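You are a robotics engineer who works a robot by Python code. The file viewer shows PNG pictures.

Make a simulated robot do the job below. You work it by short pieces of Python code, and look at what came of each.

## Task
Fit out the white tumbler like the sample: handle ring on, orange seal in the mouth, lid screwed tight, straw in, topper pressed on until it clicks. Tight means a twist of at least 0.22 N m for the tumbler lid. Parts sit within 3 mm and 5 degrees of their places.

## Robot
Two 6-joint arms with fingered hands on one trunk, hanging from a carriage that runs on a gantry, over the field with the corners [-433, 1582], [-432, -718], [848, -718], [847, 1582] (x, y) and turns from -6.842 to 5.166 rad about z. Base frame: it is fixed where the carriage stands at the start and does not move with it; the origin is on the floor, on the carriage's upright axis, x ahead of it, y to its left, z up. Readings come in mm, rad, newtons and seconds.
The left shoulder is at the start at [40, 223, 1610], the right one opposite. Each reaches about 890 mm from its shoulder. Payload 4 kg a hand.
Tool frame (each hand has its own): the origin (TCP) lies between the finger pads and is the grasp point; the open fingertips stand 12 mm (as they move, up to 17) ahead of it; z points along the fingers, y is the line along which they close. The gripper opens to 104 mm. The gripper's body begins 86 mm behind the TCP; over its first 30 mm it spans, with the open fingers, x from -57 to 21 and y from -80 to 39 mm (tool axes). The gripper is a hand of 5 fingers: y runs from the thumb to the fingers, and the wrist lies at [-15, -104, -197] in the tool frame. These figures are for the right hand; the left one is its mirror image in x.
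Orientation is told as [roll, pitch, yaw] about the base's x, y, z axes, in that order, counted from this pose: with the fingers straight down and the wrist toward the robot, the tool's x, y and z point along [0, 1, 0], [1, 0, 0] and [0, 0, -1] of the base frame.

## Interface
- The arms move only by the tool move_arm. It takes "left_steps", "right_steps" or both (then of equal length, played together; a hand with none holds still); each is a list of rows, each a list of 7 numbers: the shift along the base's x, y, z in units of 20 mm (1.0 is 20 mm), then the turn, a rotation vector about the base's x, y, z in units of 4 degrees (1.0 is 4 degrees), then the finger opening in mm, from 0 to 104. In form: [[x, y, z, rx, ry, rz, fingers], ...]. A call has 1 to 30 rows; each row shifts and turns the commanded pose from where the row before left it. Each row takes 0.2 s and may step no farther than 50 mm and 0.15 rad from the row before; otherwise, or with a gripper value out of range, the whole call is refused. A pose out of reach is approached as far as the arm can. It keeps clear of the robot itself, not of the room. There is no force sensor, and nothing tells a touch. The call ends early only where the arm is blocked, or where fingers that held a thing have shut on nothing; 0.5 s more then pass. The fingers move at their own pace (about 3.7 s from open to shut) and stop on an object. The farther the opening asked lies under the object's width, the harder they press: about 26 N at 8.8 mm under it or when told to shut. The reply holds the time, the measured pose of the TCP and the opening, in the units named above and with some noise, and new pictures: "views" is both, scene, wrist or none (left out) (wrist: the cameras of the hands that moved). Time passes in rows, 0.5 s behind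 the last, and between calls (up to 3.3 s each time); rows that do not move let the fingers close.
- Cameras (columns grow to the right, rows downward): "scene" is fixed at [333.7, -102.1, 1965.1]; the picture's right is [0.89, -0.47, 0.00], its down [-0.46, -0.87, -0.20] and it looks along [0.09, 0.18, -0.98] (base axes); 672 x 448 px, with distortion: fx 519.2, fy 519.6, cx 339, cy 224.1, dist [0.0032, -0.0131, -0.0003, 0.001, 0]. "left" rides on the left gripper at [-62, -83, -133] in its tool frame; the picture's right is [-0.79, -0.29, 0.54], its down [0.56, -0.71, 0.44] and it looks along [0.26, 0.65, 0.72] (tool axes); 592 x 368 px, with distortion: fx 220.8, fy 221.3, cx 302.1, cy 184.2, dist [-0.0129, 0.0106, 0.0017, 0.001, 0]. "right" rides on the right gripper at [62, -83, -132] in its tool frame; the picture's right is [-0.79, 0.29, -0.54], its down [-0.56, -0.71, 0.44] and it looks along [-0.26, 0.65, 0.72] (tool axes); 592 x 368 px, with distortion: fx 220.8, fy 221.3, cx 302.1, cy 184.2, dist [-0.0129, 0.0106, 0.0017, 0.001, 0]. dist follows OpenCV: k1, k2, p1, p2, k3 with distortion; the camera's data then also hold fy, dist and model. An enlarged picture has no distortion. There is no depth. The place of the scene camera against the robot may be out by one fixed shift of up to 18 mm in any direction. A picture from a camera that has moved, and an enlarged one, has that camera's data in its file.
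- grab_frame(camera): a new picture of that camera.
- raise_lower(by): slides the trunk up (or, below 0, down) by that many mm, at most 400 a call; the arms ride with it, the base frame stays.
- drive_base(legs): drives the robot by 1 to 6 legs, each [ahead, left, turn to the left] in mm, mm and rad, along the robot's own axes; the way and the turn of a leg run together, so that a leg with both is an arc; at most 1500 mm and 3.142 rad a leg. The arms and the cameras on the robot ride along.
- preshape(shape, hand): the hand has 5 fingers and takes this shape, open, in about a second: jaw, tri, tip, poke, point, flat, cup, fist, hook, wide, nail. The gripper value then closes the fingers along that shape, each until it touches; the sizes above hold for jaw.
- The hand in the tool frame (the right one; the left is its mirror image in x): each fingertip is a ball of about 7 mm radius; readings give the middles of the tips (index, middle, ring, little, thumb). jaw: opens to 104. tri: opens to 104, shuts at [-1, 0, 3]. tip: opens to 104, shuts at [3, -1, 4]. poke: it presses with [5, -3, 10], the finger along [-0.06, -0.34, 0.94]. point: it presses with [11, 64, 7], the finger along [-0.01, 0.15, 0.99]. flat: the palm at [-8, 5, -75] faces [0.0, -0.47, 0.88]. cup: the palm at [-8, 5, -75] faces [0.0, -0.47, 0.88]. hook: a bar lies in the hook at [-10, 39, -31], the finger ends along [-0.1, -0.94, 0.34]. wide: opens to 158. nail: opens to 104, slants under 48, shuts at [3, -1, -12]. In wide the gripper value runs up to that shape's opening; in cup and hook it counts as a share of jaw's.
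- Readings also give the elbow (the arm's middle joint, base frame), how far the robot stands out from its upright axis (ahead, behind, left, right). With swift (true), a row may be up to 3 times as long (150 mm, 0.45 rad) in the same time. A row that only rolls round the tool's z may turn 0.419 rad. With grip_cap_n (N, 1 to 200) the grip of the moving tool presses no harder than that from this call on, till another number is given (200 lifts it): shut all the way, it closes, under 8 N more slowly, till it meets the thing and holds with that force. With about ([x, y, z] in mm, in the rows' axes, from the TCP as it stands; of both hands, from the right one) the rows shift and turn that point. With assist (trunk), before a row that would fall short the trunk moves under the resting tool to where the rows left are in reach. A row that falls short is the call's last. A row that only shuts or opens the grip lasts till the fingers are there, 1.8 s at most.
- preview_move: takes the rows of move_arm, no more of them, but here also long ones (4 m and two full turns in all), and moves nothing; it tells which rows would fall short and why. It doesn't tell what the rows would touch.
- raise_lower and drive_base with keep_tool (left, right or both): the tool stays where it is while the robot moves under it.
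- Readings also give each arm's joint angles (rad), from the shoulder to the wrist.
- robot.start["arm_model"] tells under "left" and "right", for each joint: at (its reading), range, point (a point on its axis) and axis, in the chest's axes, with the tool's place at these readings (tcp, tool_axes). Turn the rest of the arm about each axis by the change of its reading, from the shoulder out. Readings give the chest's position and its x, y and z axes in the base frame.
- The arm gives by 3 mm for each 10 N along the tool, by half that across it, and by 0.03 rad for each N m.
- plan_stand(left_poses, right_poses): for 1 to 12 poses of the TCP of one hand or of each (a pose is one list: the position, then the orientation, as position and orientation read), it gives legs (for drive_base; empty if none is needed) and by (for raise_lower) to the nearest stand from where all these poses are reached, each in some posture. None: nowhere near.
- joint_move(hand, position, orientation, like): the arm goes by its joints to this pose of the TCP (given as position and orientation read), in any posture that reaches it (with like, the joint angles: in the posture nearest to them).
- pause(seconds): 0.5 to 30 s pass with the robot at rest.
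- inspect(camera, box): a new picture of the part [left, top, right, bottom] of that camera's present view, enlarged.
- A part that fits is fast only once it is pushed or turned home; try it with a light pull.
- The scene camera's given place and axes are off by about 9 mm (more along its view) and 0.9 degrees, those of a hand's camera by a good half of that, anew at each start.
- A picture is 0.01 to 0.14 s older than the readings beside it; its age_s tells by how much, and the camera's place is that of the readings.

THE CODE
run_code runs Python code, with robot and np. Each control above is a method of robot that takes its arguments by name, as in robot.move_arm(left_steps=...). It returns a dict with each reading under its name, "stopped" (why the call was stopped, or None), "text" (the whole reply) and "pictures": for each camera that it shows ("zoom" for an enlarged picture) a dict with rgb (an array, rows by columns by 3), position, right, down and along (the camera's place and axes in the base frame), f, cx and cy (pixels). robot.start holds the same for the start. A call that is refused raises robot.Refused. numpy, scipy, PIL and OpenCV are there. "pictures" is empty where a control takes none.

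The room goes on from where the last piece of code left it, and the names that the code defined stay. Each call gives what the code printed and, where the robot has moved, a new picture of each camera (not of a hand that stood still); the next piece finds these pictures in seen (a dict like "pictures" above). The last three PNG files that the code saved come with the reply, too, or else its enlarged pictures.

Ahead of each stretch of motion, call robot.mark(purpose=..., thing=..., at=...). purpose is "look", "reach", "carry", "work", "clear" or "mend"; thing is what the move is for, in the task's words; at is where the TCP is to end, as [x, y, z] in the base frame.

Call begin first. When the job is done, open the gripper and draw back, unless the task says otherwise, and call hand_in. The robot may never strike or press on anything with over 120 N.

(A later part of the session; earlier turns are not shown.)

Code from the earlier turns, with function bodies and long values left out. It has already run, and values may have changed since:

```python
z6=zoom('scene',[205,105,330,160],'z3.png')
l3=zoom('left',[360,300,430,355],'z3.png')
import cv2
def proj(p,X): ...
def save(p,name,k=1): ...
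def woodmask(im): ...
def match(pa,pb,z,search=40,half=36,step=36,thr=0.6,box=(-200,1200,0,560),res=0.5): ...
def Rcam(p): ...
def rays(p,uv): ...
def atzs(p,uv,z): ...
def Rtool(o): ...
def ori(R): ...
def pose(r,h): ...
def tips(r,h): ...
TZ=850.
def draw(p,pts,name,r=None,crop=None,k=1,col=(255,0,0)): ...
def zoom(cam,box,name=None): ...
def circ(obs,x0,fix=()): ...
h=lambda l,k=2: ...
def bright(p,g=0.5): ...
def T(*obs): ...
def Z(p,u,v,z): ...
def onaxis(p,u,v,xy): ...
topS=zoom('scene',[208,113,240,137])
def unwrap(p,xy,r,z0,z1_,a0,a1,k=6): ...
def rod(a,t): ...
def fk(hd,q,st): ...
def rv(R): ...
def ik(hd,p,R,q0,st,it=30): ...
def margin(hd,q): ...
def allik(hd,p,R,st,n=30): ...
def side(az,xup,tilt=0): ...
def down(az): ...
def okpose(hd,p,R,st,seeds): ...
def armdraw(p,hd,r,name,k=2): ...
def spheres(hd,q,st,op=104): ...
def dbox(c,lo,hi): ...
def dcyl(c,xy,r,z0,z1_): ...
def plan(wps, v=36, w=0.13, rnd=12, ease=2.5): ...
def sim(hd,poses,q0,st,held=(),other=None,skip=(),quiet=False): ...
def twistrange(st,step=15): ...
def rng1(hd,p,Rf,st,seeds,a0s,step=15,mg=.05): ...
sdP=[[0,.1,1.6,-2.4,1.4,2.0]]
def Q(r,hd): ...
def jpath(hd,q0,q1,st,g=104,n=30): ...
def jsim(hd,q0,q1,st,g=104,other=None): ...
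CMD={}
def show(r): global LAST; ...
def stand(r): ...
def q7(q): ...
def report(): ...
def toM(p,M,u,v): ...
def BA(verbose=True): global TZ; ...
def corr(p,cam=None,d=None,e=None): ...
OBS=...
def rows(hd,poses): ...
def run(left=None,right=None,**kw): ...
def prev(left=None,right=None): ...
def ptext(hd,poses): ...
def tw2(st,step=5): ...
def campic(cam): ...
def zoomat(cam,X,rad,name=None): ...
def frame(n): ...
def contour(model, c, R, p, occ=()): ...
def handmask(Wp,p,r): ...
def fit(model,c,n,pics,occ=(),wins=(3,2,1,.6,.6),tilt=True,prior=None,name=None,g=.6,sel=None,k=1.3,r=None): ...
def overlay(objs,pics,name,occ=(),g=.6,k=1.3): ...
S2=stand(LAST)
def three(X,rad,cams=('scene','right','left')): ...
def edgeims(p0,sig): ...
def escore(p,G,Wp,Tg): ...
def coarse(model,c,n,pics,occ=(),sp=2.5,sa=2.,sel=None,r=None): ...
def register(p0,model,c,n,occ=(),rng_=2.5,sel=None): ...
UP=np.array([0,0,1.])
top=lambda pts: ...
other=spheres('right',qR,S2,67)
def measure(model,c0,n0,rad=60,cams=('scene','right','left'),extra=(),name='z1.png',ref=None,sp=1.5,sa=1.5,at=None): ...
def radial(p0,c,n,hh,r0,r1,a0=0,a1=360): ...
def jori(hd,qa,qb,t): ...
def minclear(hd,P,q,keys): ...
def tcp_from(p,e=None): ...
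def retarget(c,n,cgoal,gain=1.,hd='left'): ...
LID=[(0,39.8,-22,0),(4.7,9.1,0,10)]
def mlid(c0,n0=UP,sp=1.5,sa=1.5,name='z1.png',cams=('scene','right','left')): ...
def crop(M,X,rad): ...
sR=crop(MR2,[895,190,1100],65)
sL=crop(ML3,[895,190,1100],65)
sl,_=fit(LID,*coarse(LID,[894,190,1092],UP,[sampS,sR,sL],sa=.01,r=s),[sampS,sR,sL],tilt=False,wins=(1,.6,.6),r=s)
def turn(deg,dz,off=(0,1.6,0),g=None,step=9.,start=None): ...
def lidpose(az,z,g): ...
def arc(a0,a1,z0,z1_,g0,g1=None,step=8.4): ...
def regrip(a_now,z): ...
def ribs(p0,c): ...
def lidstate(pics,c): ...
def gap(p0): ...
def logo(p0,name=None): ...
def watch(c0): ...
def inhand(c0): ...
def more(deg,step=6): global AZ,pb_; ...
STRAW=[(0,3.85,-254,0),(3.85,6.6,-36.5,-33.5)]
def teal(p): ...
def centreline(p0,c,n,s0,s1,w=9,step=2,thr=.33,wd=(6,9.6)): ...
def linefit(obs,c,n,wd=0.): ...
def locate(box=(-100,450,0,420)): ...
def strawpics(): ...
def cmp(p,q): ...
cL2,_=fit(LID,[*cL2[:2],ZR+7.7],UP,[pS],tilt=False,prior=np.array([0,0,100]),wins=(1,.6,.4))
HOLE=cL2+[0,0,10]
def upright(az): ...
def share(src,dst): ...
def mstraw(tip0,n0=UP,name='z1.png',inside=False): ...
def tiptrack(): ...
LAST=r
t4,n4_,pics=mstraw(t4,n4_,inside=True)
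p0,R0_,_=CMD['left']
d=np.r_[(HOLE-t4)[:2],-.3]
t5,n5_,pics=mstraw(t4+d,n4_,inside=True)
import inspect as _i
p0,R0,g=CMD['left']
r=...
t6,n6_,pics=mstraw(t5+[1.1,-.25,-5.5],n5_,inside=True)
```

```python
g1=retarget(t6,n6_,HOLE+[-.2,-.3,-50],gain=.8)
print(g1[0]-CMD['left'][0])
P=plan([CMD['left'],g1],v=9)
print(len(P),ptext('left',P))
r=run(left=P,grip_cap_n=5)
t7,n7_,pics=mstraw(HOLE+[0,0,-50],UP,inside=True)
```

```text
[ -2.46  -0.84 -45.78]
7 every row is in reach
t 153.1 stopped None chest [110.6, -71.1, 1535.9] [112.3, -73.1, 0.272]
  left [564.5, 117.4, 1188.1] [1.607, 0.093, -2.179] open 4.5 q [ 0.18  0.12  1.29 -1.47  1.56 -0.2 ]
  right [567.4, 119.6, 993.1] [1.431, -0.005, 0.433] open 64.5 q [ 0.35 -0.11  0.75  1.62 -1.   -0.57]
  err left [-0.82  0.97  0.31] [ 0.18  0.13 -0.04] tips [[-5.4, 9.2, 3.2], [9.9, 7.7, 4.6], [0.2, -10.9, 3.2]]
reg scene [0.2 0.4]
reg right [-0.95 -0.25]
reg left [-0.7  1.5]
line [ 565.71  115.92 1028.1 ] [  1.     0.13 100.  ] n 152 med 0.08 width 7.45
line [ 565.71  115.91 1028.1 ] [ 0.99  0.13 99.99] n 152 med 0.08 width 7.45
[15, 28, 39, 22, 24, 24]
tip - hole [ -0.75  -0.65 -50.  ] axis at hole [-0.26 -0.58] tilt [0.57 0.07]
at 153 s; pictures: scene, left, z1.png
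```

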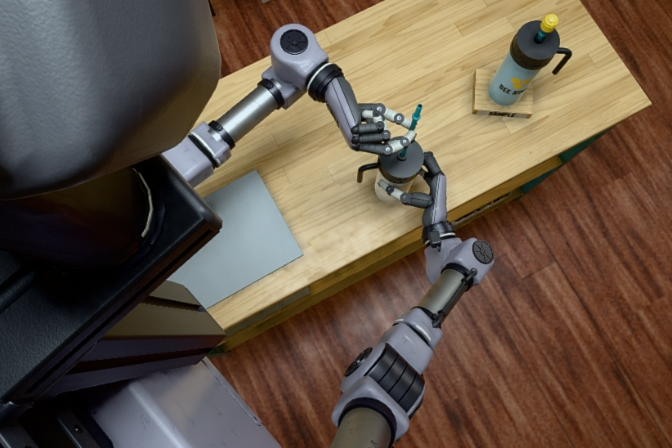

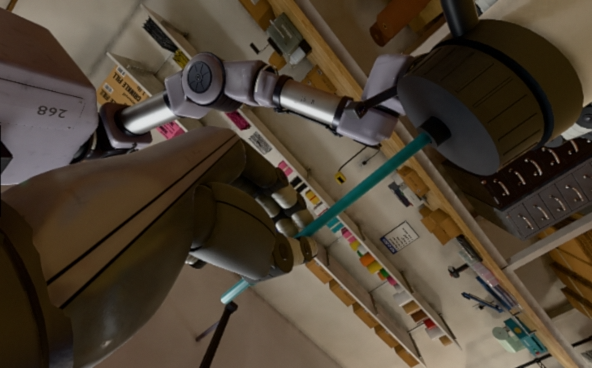

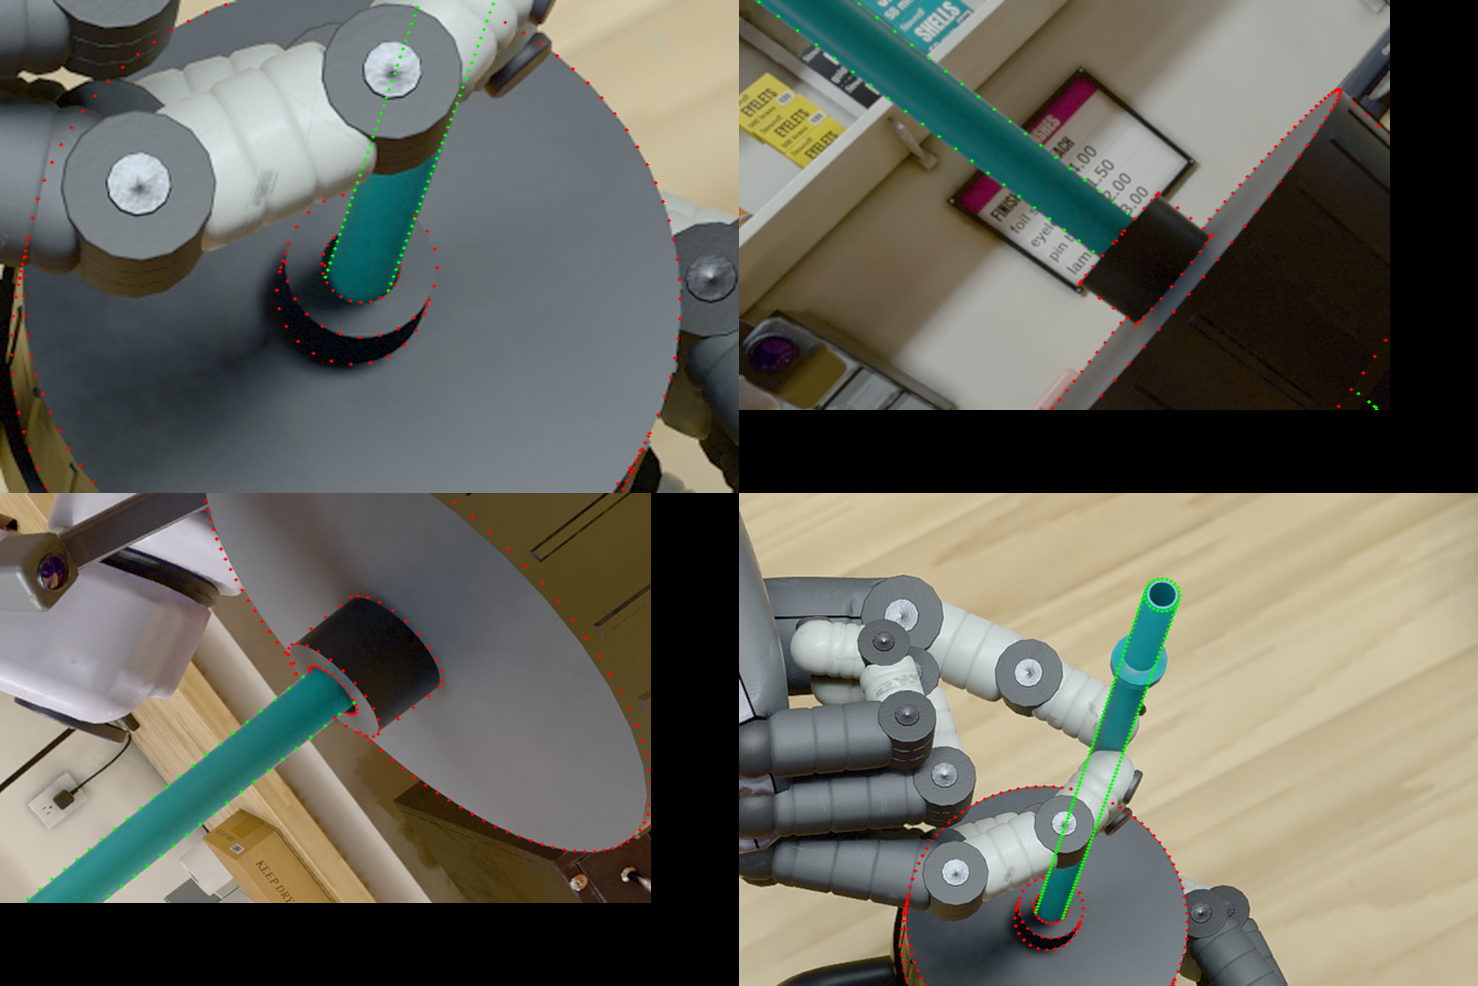

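```python
g2=retarget(t7,n7_,HOLE+[-.1,-.2,-138],gain=.7)
print(g2[0]-CMD['left'][0])
P=plan([CMD['left'],g2],v=15)
print(len(P),ptext('left',P))
sim('left',P,Q(LAST,'left'),S2,other=other)
r=run(left=P,grip_cap_n=5)
a=zoomat('right',HOLE+[0,0,25],70);b=zoomat('left',HOLE+[0,0,25],70);c_=zoomat('scene',HOLE+[0,0,50],80)
save(a,'z1.png');save(b,'z2.png');save(c_,'z3.png')
```

```text
[ -0.46   0.3  -88.01]
8 every row is in reach
left 8 rows; margin (0.29, 7, (0.22, 0.1, 0.94, -1.49, 1.58, -0.51)) sv 0.31 maxdq 0.06 end [ 0.22  0.1   0.94 -1.49  1.58 -0.51] 
    {'tumbler': (4.8, 'itip', 7), 'handle': (28.7, 'fing', 7)}
t 155.2 stopped None chest [110.6, -71.0, 1535.9] [112.3, -73.1, 0.272]
  left [562.9, 117.7, 1099.9] [1.612, 0.095, -2.177] open 4.5 q [ 0.21  0.1   0.95 -1.49  1.58 -0.51]
  right [567.4, 119.7, 993.0] [1.431, -0.005, 0.433] open 64.9 q [ 0.35 -0.11  0.75  1.62 -1.   -0.56]
  err left [-1.96  0.97  0.11] [0.06 0.23 0.05] tips [[-5.4, 9.2, 3.2], [10.6, 6.0, 3.9], [0.2, -10.9, 3.2]]
at 155 s; pictures: scene, left, z1.png, z2.png, z3.png
```

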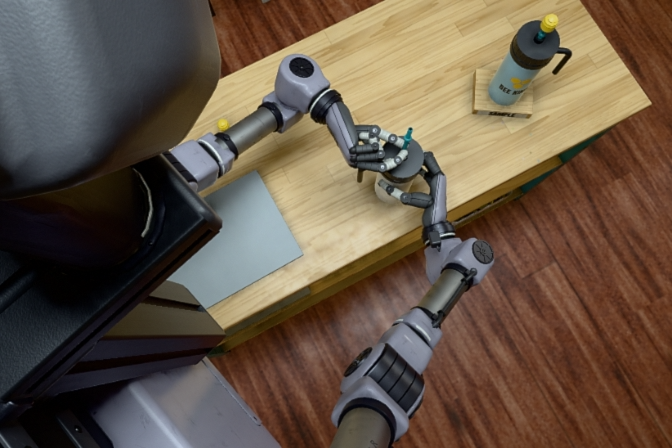

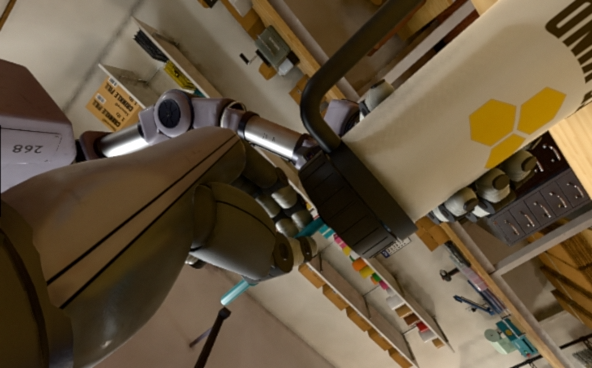

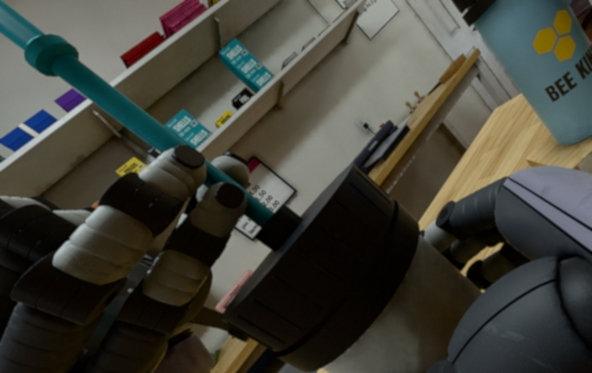

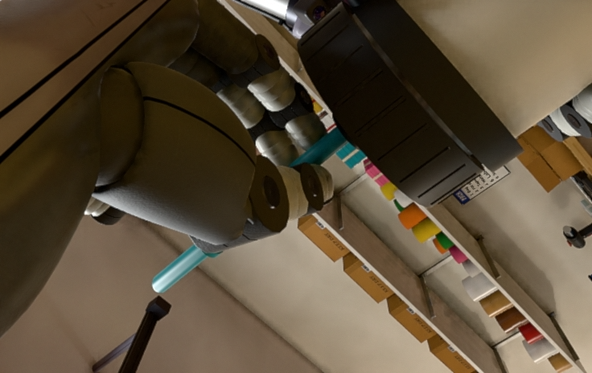

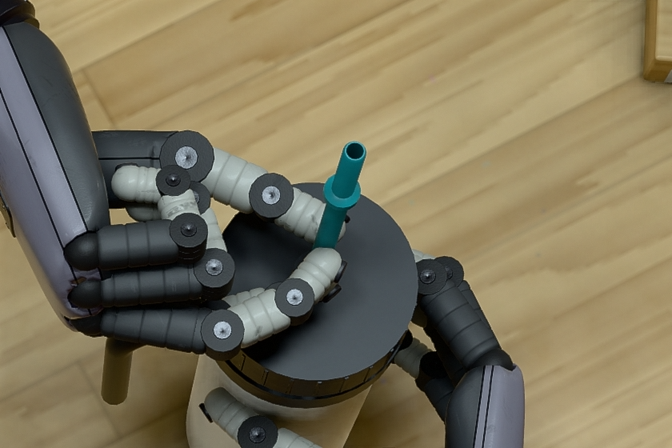

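```python
p0,R0,g=CMD['left']
robot.mark(purpose='clear',thing='straw',at=[float(x) for x in p0])
r=run(left=[(p0,R0,9),(p0,R0,9),(p0,R0,45)])
a=zoomat('right',HOLE+[0,0,25],70);b=zoomat('left',HOLE+[0,0,25],70);c_=zoomat('scene',HOLE+[0,0,30],60)
save(a,'z1.png');save(b,'z2.png');save(c_,'z3.png')
```

```text
t 157.5 stopped None chest [110.6, -71.1, 1535.9] [112.3, -73.1, 0.272]
  left [563.0, 117.7, 1100.0] [1.612, 0.097, -2.177] open 42.5 q [ 0.21  0.1   0.95 -1.49  1.58 -0.5 ]
  right [567.5, 119.7, 993.0] [1.431, -0.005, 0.433] open 64.6 q [ 0.35 -0.11  0.75  1.62 -1.   -0.56]
  err left [-1.86  0.97  0.21] [0.16 0.17 0.05] tips [[-7.9, 28.9, 4.1], [10.6, 28.9, 4.1], [-0.1, -30.5, 3.8]]
at 158 s; pictures: scene, left, z1.png, z2.png, z3.png
```

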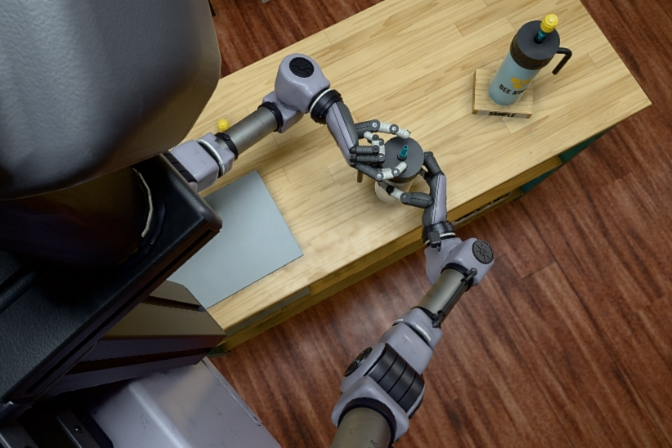

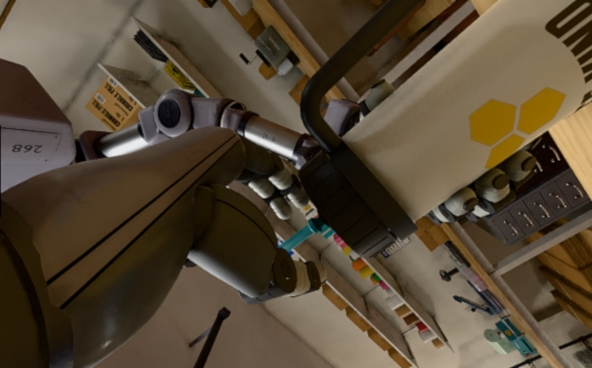

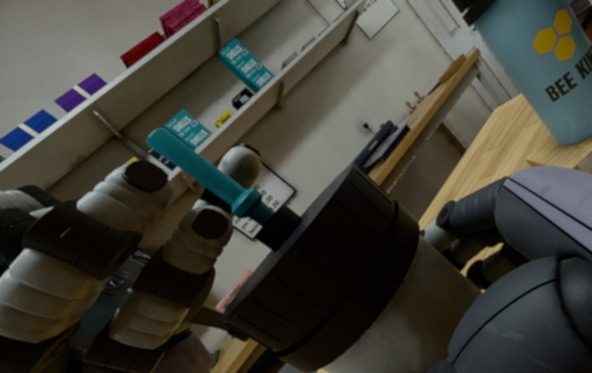

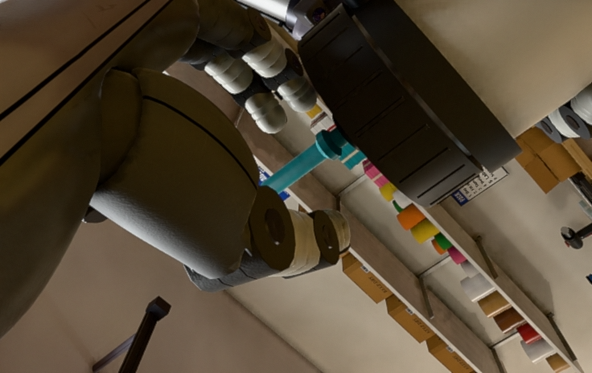

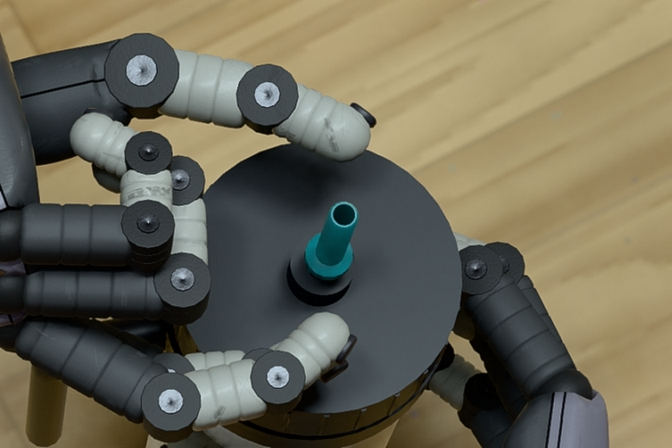

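```python
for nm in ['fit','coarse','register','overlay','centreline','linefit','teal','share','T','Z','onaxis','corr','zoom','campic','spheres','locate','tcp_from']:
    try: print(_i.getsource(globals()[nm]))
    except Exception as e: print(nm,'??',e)
print(LID,STRAW,list(OBS))
tS=zoomat('scene',[302,420,872],25);save(tS,'z1.png')
sS=zoomat('scene',sl+[0,0,45],40);save(sS,'z2.png')
sR2=zoomat('right',sl+[0,0,45],45);save(sR2,'z3.png')
```

```text
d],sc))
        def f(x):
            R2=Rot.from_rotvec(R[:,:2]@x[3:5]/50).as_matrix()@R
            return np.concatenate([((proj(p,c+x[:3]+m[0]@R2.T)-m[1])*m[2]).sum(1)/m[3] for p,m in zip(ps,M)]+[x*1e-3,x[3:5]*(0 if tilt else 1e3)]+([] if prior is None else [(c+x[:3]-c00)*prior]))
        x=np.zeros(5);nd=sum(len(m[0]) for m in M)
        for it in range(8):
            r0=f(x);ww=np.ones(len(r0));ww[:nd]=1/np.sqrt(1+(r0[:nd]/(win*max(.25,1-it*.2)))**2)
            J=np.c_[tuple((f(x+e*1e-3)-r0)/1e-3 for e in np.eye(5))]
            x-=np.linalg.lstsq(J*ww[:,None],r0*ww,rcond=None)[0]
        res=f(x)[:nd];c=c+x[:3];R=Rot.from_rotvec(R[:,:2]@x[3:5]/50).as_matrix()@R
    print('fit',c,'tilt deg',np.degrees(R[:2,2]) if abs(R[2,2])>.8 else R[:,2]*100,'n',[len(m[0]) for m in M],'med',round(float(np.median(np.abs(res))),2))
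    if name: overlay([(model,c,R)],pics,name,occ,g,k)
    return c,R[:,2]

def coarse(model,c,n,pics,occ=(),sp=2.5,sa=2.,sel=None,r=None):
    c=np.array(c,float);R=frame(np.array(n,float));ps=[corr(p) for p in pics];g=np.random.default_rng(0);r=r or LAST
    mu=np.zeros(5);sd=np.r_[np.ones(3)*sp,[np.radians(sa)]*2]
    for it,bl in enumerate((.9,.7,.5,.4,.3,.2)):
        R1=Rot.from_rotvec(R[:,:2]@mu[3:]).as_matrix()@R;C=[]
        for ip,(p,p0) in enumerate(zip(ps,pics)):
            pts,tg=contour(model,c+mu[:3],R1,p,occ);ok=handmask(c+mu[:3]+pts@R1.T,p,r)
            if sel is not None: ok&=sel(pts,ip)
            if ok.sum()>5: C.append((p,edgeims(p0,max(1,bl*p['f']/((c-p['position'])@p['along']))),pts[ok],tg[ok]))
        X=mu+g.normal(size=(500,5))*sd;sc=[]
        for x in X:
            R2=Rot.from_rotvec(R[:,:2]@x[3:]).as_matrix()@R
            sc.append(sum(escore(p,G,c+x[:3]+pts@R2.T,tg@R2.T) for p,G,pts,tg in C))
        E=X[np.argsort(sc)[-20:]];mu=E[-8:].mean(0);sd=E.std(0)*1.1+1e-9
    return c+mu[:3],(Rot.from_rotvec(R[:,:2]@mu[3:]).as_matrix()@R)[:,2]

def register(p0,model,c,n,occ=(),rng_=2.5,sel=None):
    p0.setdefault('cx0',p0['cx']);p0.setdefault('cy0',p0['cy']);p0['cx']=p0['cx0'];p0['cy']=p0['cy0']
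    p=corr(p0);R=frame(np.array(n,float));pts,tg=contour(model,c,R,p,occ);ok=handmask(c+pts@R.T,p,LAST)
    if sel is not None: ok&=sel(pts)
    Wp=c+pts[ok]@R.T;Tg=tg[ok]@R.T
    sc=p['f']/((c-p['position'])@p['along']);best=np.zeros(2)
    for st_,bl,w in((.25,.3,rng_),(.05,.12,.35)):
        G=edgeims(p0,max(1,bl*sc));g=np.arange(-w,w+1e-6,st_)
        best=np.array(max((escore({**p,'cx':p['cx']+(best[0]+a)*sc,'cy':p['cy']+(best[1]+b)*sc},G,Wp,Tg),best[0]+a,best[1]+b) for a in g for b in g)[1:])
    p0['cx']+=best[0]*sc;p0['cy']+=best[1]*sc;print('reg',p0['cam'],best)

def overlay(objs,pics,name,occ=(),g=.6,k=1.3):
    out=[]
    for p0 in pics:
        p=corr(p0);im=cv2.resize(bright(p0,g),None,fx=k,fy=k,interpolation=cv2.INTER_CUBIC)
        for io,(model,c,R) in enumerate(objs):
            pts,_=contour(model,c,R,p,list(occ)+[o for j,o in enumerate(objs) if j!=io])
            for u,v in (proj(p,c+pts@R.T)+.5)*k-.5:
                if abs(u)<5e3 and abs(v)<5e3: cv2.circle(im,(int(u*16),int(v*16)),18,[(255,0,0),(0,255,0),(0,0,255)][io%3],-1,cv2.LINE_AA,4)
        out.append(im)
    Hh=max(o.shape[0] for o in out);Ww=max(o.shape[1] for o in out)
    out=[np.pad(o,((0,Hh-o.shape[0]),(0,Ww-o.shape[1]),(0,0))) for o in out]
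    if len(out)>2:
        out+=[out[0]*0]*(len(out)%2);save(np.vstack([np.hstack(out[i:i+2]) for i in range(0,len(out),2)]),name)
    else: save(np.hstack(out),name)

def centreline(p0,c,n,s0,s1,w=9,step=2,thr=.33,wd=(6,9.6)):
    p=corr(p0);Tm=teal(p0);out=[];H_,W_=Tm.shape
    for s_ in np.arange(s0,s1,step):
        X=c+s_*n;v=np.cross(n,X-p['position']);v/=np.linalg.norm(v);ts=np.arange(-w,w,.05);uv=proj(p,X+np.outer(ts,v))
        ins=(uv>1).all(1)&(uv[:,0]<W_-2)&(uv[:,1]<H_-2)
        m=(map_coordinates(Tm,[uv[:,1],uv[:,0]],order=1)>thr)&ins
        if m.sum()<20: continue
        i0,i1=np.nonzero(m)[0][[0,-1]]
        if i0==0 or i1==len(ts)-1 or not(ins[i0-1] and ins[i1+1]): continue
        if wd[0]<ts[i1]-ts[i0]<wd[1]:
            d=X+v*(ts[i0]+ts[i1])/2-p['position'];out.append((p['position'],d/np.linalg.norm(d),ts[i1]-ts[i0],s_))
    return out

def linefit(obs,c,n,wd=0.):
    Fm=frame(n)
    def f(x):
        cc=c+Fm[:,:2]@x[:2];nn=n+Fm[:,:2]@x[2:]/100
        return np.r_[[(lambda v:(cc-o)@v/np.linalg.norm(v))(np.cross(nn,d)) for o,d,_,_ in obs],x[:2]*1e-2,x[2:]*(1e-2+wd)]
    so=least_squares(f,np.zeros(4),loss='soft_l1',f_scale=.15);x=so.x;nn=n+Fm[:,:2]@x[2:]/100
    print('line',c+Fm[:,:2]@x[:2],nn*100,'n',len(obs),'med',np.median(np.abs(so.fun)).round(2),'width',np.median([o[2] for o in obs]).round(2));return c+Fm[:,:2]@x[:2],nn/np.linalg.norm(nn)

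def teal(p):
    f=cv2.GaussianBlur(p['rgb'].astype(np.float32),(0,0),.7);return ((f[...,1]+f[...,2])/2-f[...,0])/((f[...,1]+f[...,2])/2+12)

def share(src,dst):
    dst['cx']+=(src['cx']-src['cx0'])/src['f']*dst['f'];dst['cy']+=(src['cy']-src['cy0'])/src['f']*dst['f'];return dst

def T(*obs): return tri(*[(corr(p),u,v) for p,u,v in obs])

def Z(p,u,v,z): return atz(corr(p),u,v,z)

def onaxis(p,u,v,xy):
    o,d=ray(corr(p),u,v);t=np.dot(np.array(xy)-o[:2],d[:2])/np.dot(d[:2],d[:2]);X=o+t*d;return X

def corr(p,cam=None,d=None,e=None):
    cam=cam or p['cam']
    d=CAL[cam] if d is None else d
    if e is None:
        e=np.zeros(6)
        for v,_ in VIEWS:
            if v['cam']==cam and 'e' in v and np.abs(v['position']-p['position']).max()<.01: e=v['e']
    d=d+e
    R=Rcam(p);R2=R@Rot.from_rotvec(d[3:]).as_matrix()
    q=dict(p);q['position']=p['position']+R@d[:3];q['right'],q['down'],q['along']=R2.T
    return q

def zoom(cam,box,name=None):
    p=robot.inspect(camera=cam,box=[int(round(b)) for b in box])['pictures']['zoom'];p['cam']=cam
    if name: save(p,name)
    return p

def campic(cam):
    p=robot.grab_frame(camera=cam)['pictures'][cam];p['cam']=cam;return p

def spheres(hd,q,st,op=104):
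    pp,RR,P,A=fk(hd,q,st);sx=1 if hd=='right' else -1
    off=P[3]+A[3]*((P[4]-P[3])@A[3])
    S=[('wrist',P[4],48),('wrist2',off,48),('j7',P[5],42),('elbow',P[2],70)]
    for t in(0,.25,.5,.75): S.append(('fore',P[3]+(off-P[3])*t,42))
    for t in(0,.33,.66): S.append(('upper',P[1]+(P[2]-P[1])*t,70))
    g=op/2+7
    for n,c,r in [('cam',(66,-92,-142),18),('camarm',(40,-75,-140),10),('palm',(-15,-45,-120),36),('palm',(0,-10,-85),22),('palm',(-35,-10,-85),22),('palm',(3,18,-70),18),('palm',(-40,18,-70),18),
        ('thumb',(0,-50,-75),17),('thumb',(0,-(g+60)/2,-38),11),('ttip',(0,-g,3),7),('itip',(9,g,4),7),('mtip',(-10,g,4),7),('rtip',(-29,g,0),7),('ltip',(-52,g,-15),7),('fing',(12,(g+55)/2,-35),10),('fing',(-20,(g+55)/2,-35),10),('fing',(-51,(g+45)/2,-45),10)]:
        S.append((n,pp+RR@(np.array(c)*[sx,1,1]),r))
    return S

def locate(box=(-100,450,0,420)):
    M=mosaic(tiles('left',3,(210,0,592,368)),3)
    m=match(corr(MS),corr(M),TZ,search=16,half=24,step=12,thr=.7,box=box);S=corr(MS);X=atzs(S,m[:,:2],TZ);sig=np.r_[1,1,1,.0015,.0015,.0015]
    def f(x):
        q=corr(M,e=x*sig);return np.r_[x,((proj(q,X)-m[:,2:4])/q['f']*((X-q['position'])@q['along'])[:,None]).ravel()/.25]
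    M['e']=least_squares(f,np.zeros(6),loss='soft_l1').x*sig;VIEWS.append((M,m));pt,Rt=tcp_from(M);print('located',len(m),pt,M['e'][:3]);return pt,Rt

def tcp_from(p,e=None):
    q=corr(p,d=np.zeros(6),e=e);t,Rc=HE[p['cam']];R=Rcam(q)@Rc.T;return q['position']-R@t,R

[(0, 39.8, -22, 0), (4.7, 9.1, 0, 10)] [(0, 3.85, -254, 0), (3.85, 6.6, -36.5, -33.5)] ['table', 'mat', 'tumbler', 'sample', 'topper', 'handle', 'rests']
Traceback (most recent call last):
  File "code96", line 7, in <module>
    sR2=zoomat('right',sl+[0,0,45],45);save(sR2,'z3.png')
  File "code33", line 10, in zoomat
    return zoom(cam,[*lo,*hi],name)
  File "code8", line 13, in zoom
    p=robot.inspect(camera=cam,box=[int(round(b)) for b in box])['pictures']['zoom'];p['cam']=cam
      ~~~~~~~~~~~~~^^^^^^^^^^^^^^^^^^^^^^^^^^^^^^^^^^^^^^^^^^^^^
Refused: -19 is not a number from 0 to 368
at 158 s; pictures: z1.png, z2.png
```

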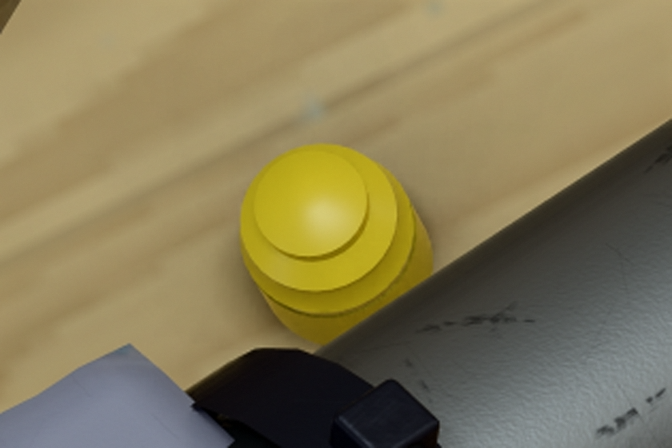

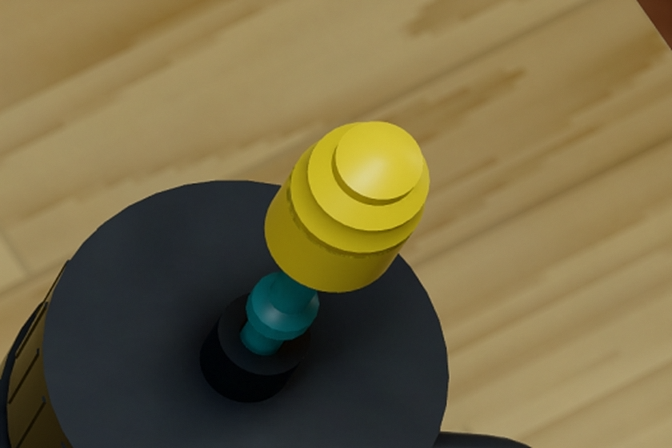

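```python
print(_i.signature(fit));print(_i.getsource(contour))
pics=three(HOLE+[0,0,18],38)
me=[(STRAW,np.array([566.5,116.5,1122]),np.eye(3))]
for p in pics: register(p,LID,cL2,UP,me,rng_=1 if p['cam']=='scene' else 3.5,sel=lambda q:q[:,2]>-1)
ST2=[(2.9,3.8,-44,0),(3.8,6.6,-36.5,-33.5)]
occ=[(LID,cL2,np.eye(3))]
c,n=coarse(ST2,[566.5,116.5,1121],UP,pics,occ,sp=2,sa=2)
cS,nS=fit(ST2,c,n,pics,occ)
overlay([(LID,cL2,np.eye(3)),(ST2,cS,frame(nS))],pics,'z1.png',k=1.1)
def sheet(ps,name,k=1):
    out=[bright(p,.8) for p in ps];Hh=max(o.shape[0] for o in out);Ww=max(o.shape[1] for o in out)
    out=[np.pad(o,((0,Hh-o.shape[0]),(0,Ww-o.shape[1]),(0,0))) for o in out];out+=[out[0]*0]*(len(out)%2)
    save(np.vstack([np.hstack(out[i:i+2]) for i in range(0,len(out),2)]),name,k)
sheet([sR,sL,l3,z6],'z2.png')
```

```text
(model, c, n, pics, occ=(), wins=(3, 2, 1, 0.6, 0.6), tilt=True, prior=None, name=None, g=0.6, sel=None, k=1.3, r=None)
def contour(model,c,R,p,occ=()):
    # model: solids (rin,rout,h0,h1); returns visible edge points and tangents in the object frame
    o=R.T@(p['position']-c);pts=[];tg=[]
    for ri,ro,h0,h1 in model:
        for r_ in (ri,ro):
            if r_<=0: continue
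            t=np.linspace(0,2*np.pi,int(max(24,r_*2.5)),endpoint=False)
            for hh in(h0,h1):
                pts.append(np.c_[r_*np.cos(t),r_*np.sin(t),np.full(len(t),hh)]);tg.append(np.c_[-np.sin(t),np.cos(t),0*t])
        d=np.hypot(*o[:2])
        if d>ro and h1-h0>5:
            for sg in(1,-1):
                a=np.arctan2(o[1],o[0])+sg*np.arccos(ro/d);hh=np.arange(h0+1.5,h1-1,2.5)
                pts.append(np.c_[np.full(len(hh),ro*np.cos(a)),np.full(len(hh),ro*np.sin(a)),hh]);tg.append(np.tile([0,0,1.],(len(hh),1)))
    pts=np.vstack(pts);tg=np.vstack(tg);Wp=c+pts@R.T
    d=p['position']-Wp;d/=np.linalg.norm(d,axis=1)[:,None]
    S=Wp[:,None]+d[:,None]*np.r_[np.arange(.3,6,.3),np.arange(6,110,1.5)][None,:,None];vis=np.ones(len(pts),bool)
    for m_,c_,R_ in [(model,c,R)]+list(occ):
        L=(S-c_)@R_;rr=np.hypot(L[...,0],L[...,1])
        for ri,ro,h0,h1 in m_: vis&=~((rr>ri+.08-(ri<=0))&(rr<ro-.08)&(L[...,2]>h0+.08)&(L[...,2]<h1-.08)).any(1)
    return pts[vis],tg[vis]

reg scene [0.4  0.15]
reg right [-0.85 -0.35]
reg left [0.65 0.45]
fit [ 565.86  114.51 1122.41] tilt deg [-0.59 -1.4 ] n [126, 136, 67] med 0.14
at 158 s; pictures: z1.png, z2.png
```

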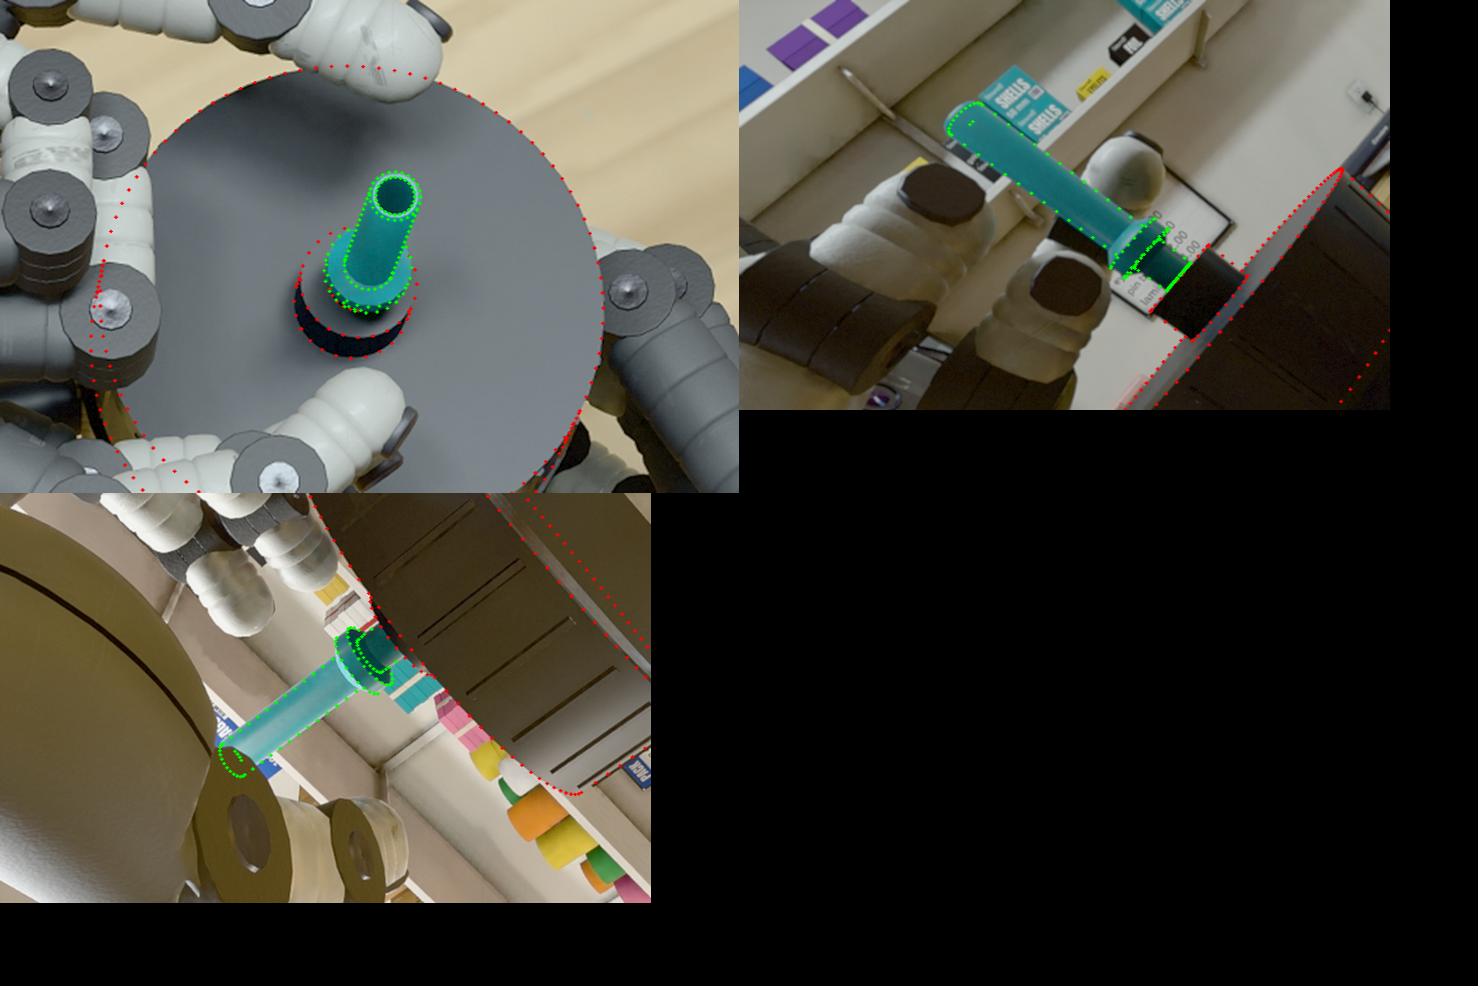

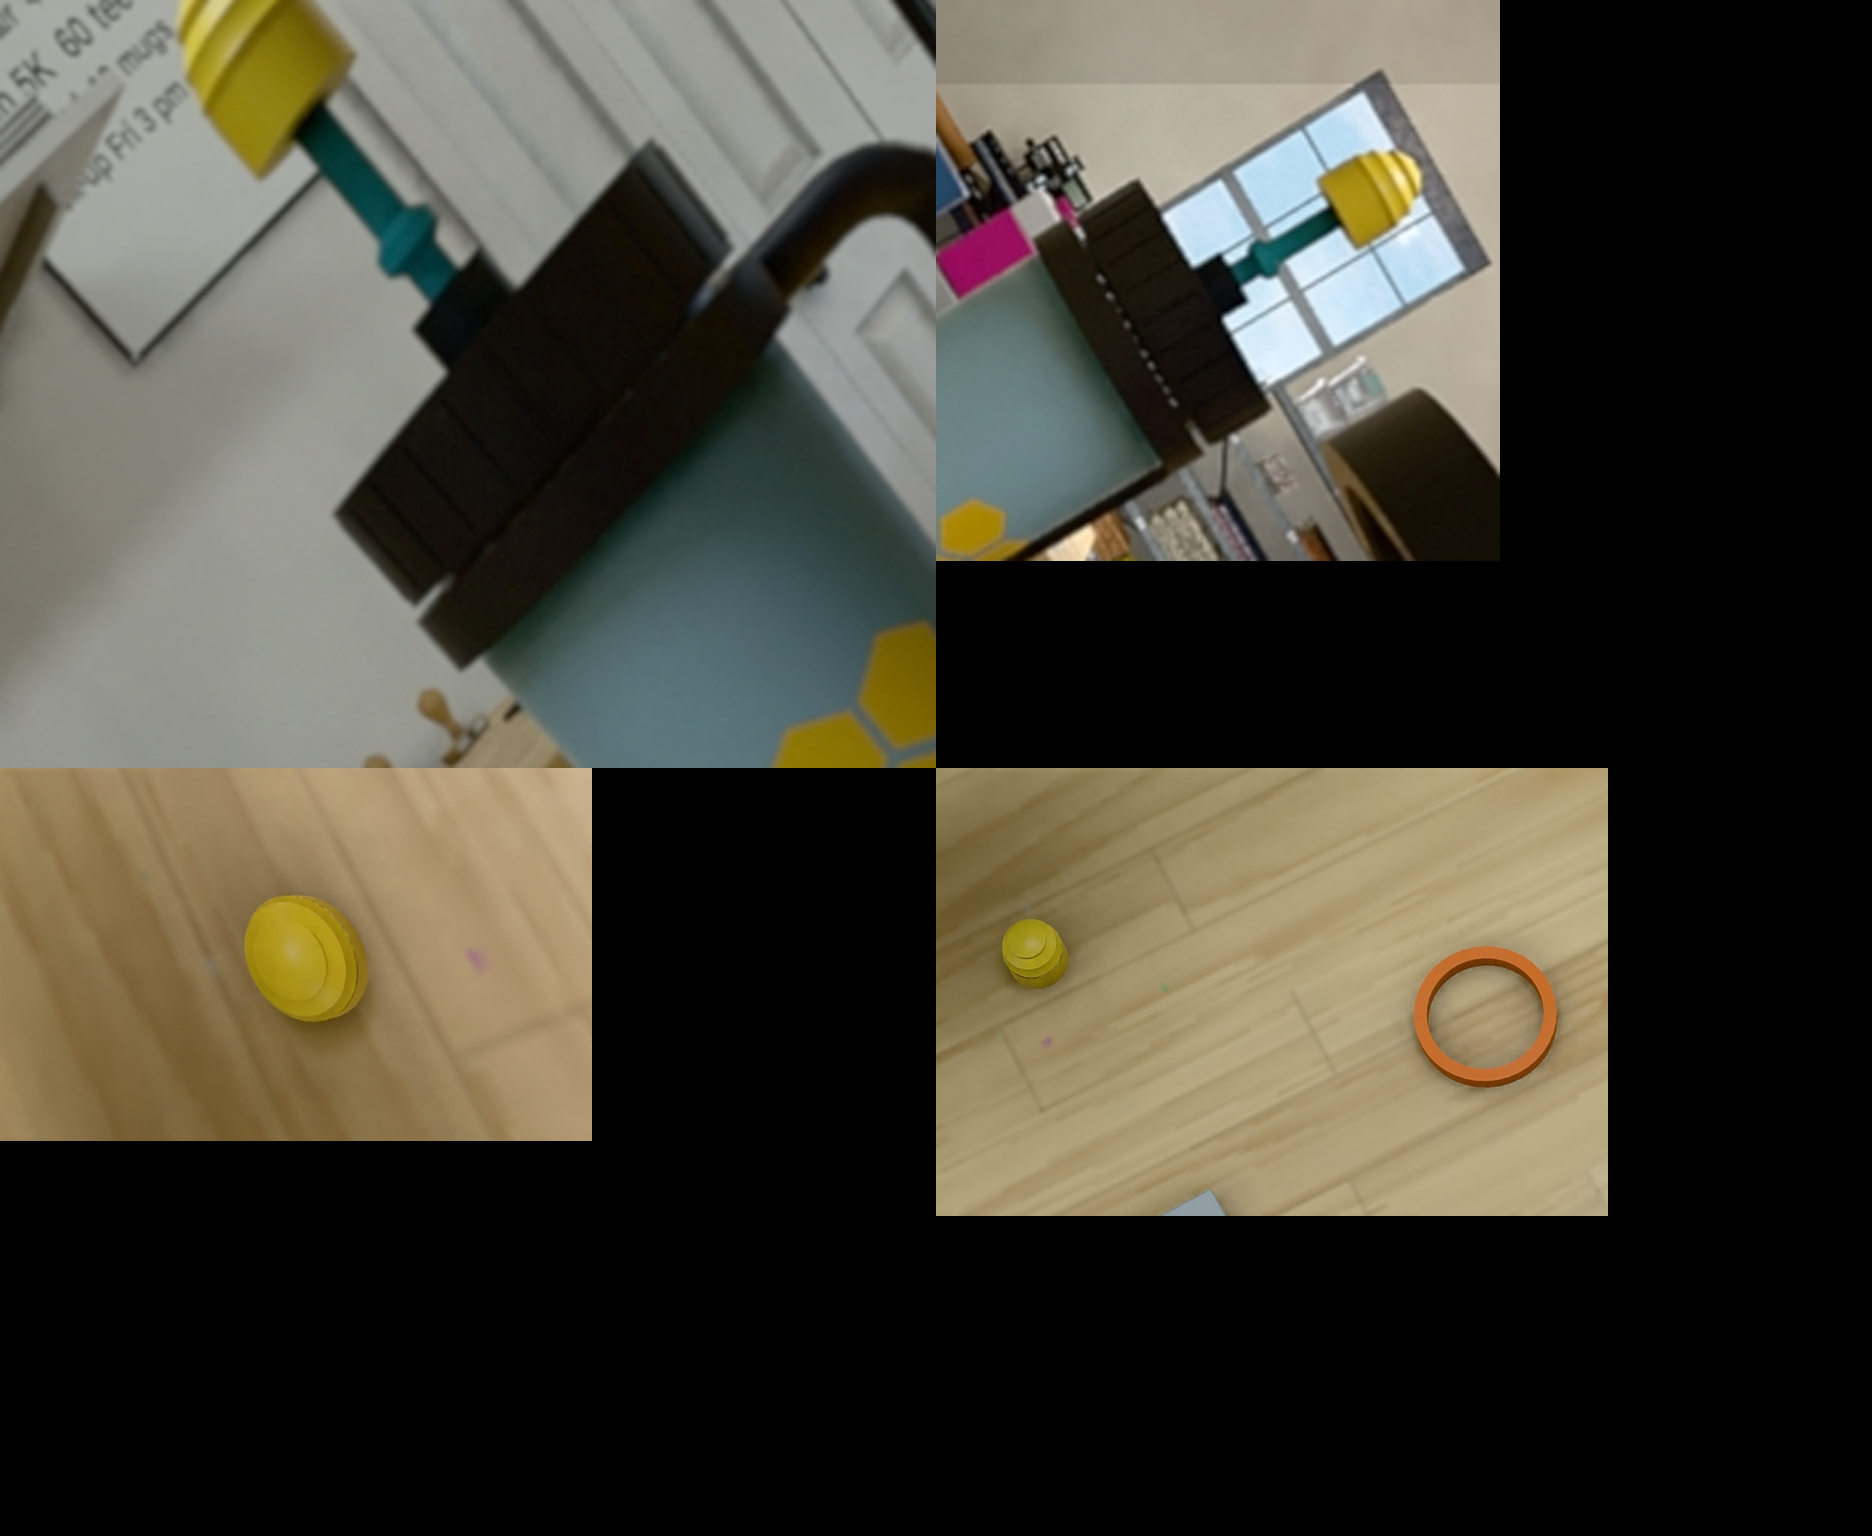

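```python
def unwarp(p0,c,hr=(-15,75),w=25,s=12,n=UP):
    p=corr(p0);v=np.cross(n,c-p['position']);v/=np.linalg.norm(v)
    hs=np.arange(hr[1],hr[0],-1/s);ts=np.arange(-w,w,1/s)
    X=c+hs[:,None,None]*n-ts[None,:,None]*v;uv=proj(p,X.reshape(-1,3)).reshape(len(hs),len(ts),2).astype(np.float32)
    im=cv2.remap(bright(p0,.8),uv[...,0],uv[...,1],cv2.INTER_CUBIC).copy()
    for h in range(int(np.ceil(hr[0]/5))*5,int(hr[1]),5):
        y=int((hr[1]-h)*s);cv2.line(im,(0,y),(40,y),(255,0,0),1);cv2.line(im,(len(ts)-40,y),(len(ts),y),(255,0,0),1);cv2.putText(im,str(h),(2,y-2),0,.45,(255,0,0),1)
        for t in range(-int(w)//5*5,int(w),5): cv2.circle(im,(int((t+w)*s),y),1,(255,0,0),-1)
    return im
print(sl,[ (corr(p)['position']) for p in (sR,sL,pics[1],pics[2])])
save(np.hstack([unwarp(sR,sl,w=20),unwarp(sL,sl,w=20),unwarp(pics[1],cL2,w=20),unwarp(pics[2],cL2,w=20)]),'z1.png')
strawpics=pics
```

```text
[ 892.19  189.6  1094.22] [array([ 583.17, -111.89, 1084.56]), array([ 283.8 ,  185.36, 1082.89]), array([ 548.86,  -14.15, 1075.82]), array([ 504.19,  265.93, 1036.19])]
at 158 s; pictures: z1.png
```

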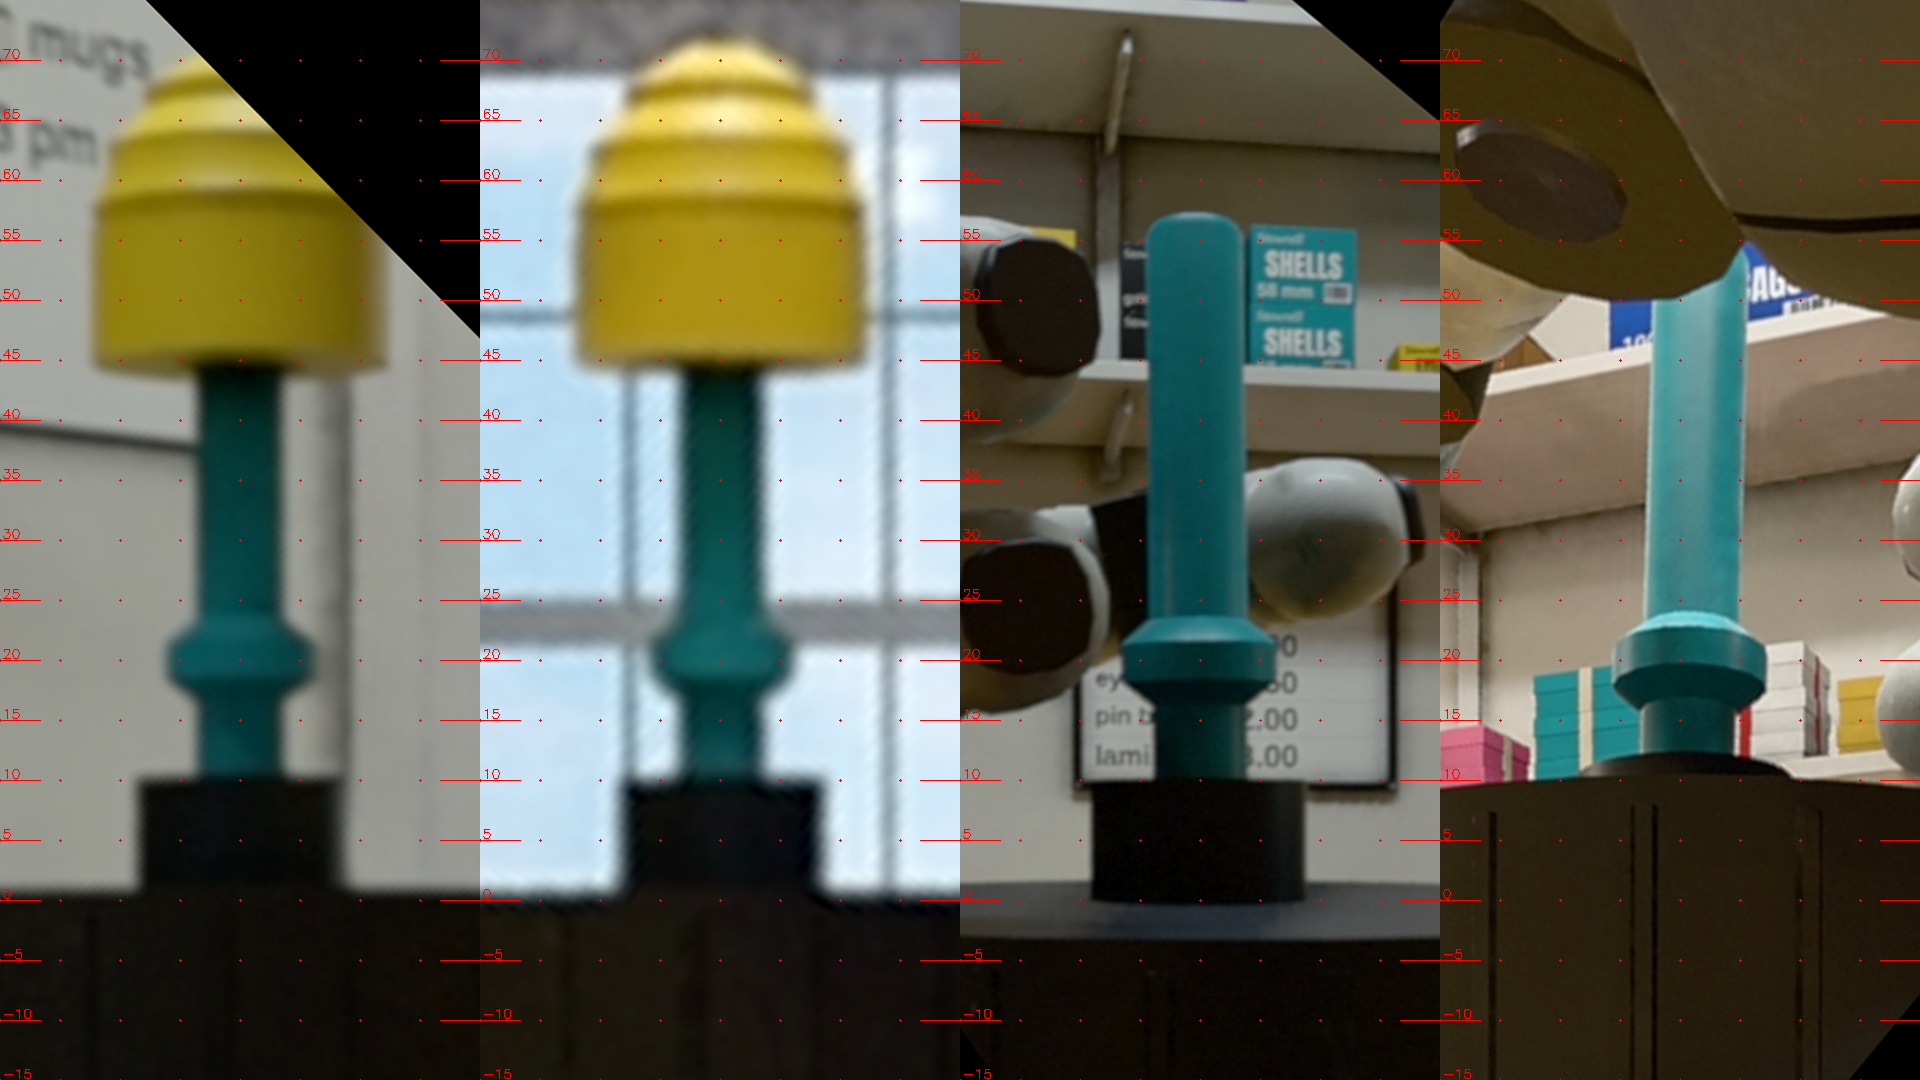

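```python
TOP=[(0,12.2,0,13),(0,10.8,17.6,18.2),(0,7.8,22.2,22.6),(0,9.5,13,17.6),(0,6.5,18.2,22.2)]
TOPm=[(0,12.2,0,13),(0,10.8,17.8,18.1),(0,7.8,22.3,22.6)]
ps=[tS,topS,l3]
c,n=coarse(TOPm,[302,420,TZ],UP,ps,sp=2,sa=.01)
cT,_=fit(TOPm,c,UP,ps,tilt=False,prior=np.array([0,0,3.]),name='z1.png')
cT2,_=fit(TOPm,np.r_[c[:2],TZ],UP,[topS,tS],tilt=False,prior=np.array([0,0,30.]))
qa=Q(LAST,'left');print(qa)
for az in(-30,-45,-55):
    print(az,[okpose('left',p,down(az),S2,[qa]+list(sdP) if np.ndim(sdP)>1 else [qa,sdP]) for p in([302,420,874],[302,420,930],[566,116,1140])])
```

```text
fit [300.71 419.28 860.49] tilt deg [-0. -0.] n [138, 137, 142] med 0.24
fit [300.89 419.03 860.75] tilt deg [-0. -0.] n [140, 141] med 0.25
[ 0.21  0.1   0.95 -1.49  1.58 -0.5 ]
-30 [(np.float64(0.558201321351433), array([-0.19,  0.59,  0.93, -1.49,  0.85,  1.32])), (np.float64(0.6125198701454996), array([-0.31,  0.71,  1.19, -1.49,  0.83,  1.53])), (np.float64(0.09159794252059861), array([ 0.22, -0.08,  1.79, -2.77,  1.54,  2.43]))]
-45 [(np.float64(0.5409626678938777), array([-0.09,  0.59,  0.81, -1.57,  1.04,  1.11])), (np.float64(0.6524685648300966), array([-0.22,  0.7 ,  1.09, -1.54,  1.04,  1.32])), (np.float64(0.1568638914248745), array([ 0.29, -0.04,  1.68, -2.63,  1.61,  2.21]))]
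-55 [(np.float64(0.5044636552237602), array([-0.01,  0.59,  0.74, -1.65,  1.16,  0.98])), (np.float64(0.6357161981078725), array([-0.15,  0.69,  1.03, -1.6 ,  1.18,  1.18])), (np.float64(0.16839820148906454), array([ 0.34, -0.03,  1.6 , -2.56,  1.67,  2.06]))]
at 158 s; pictures: z1.png
```

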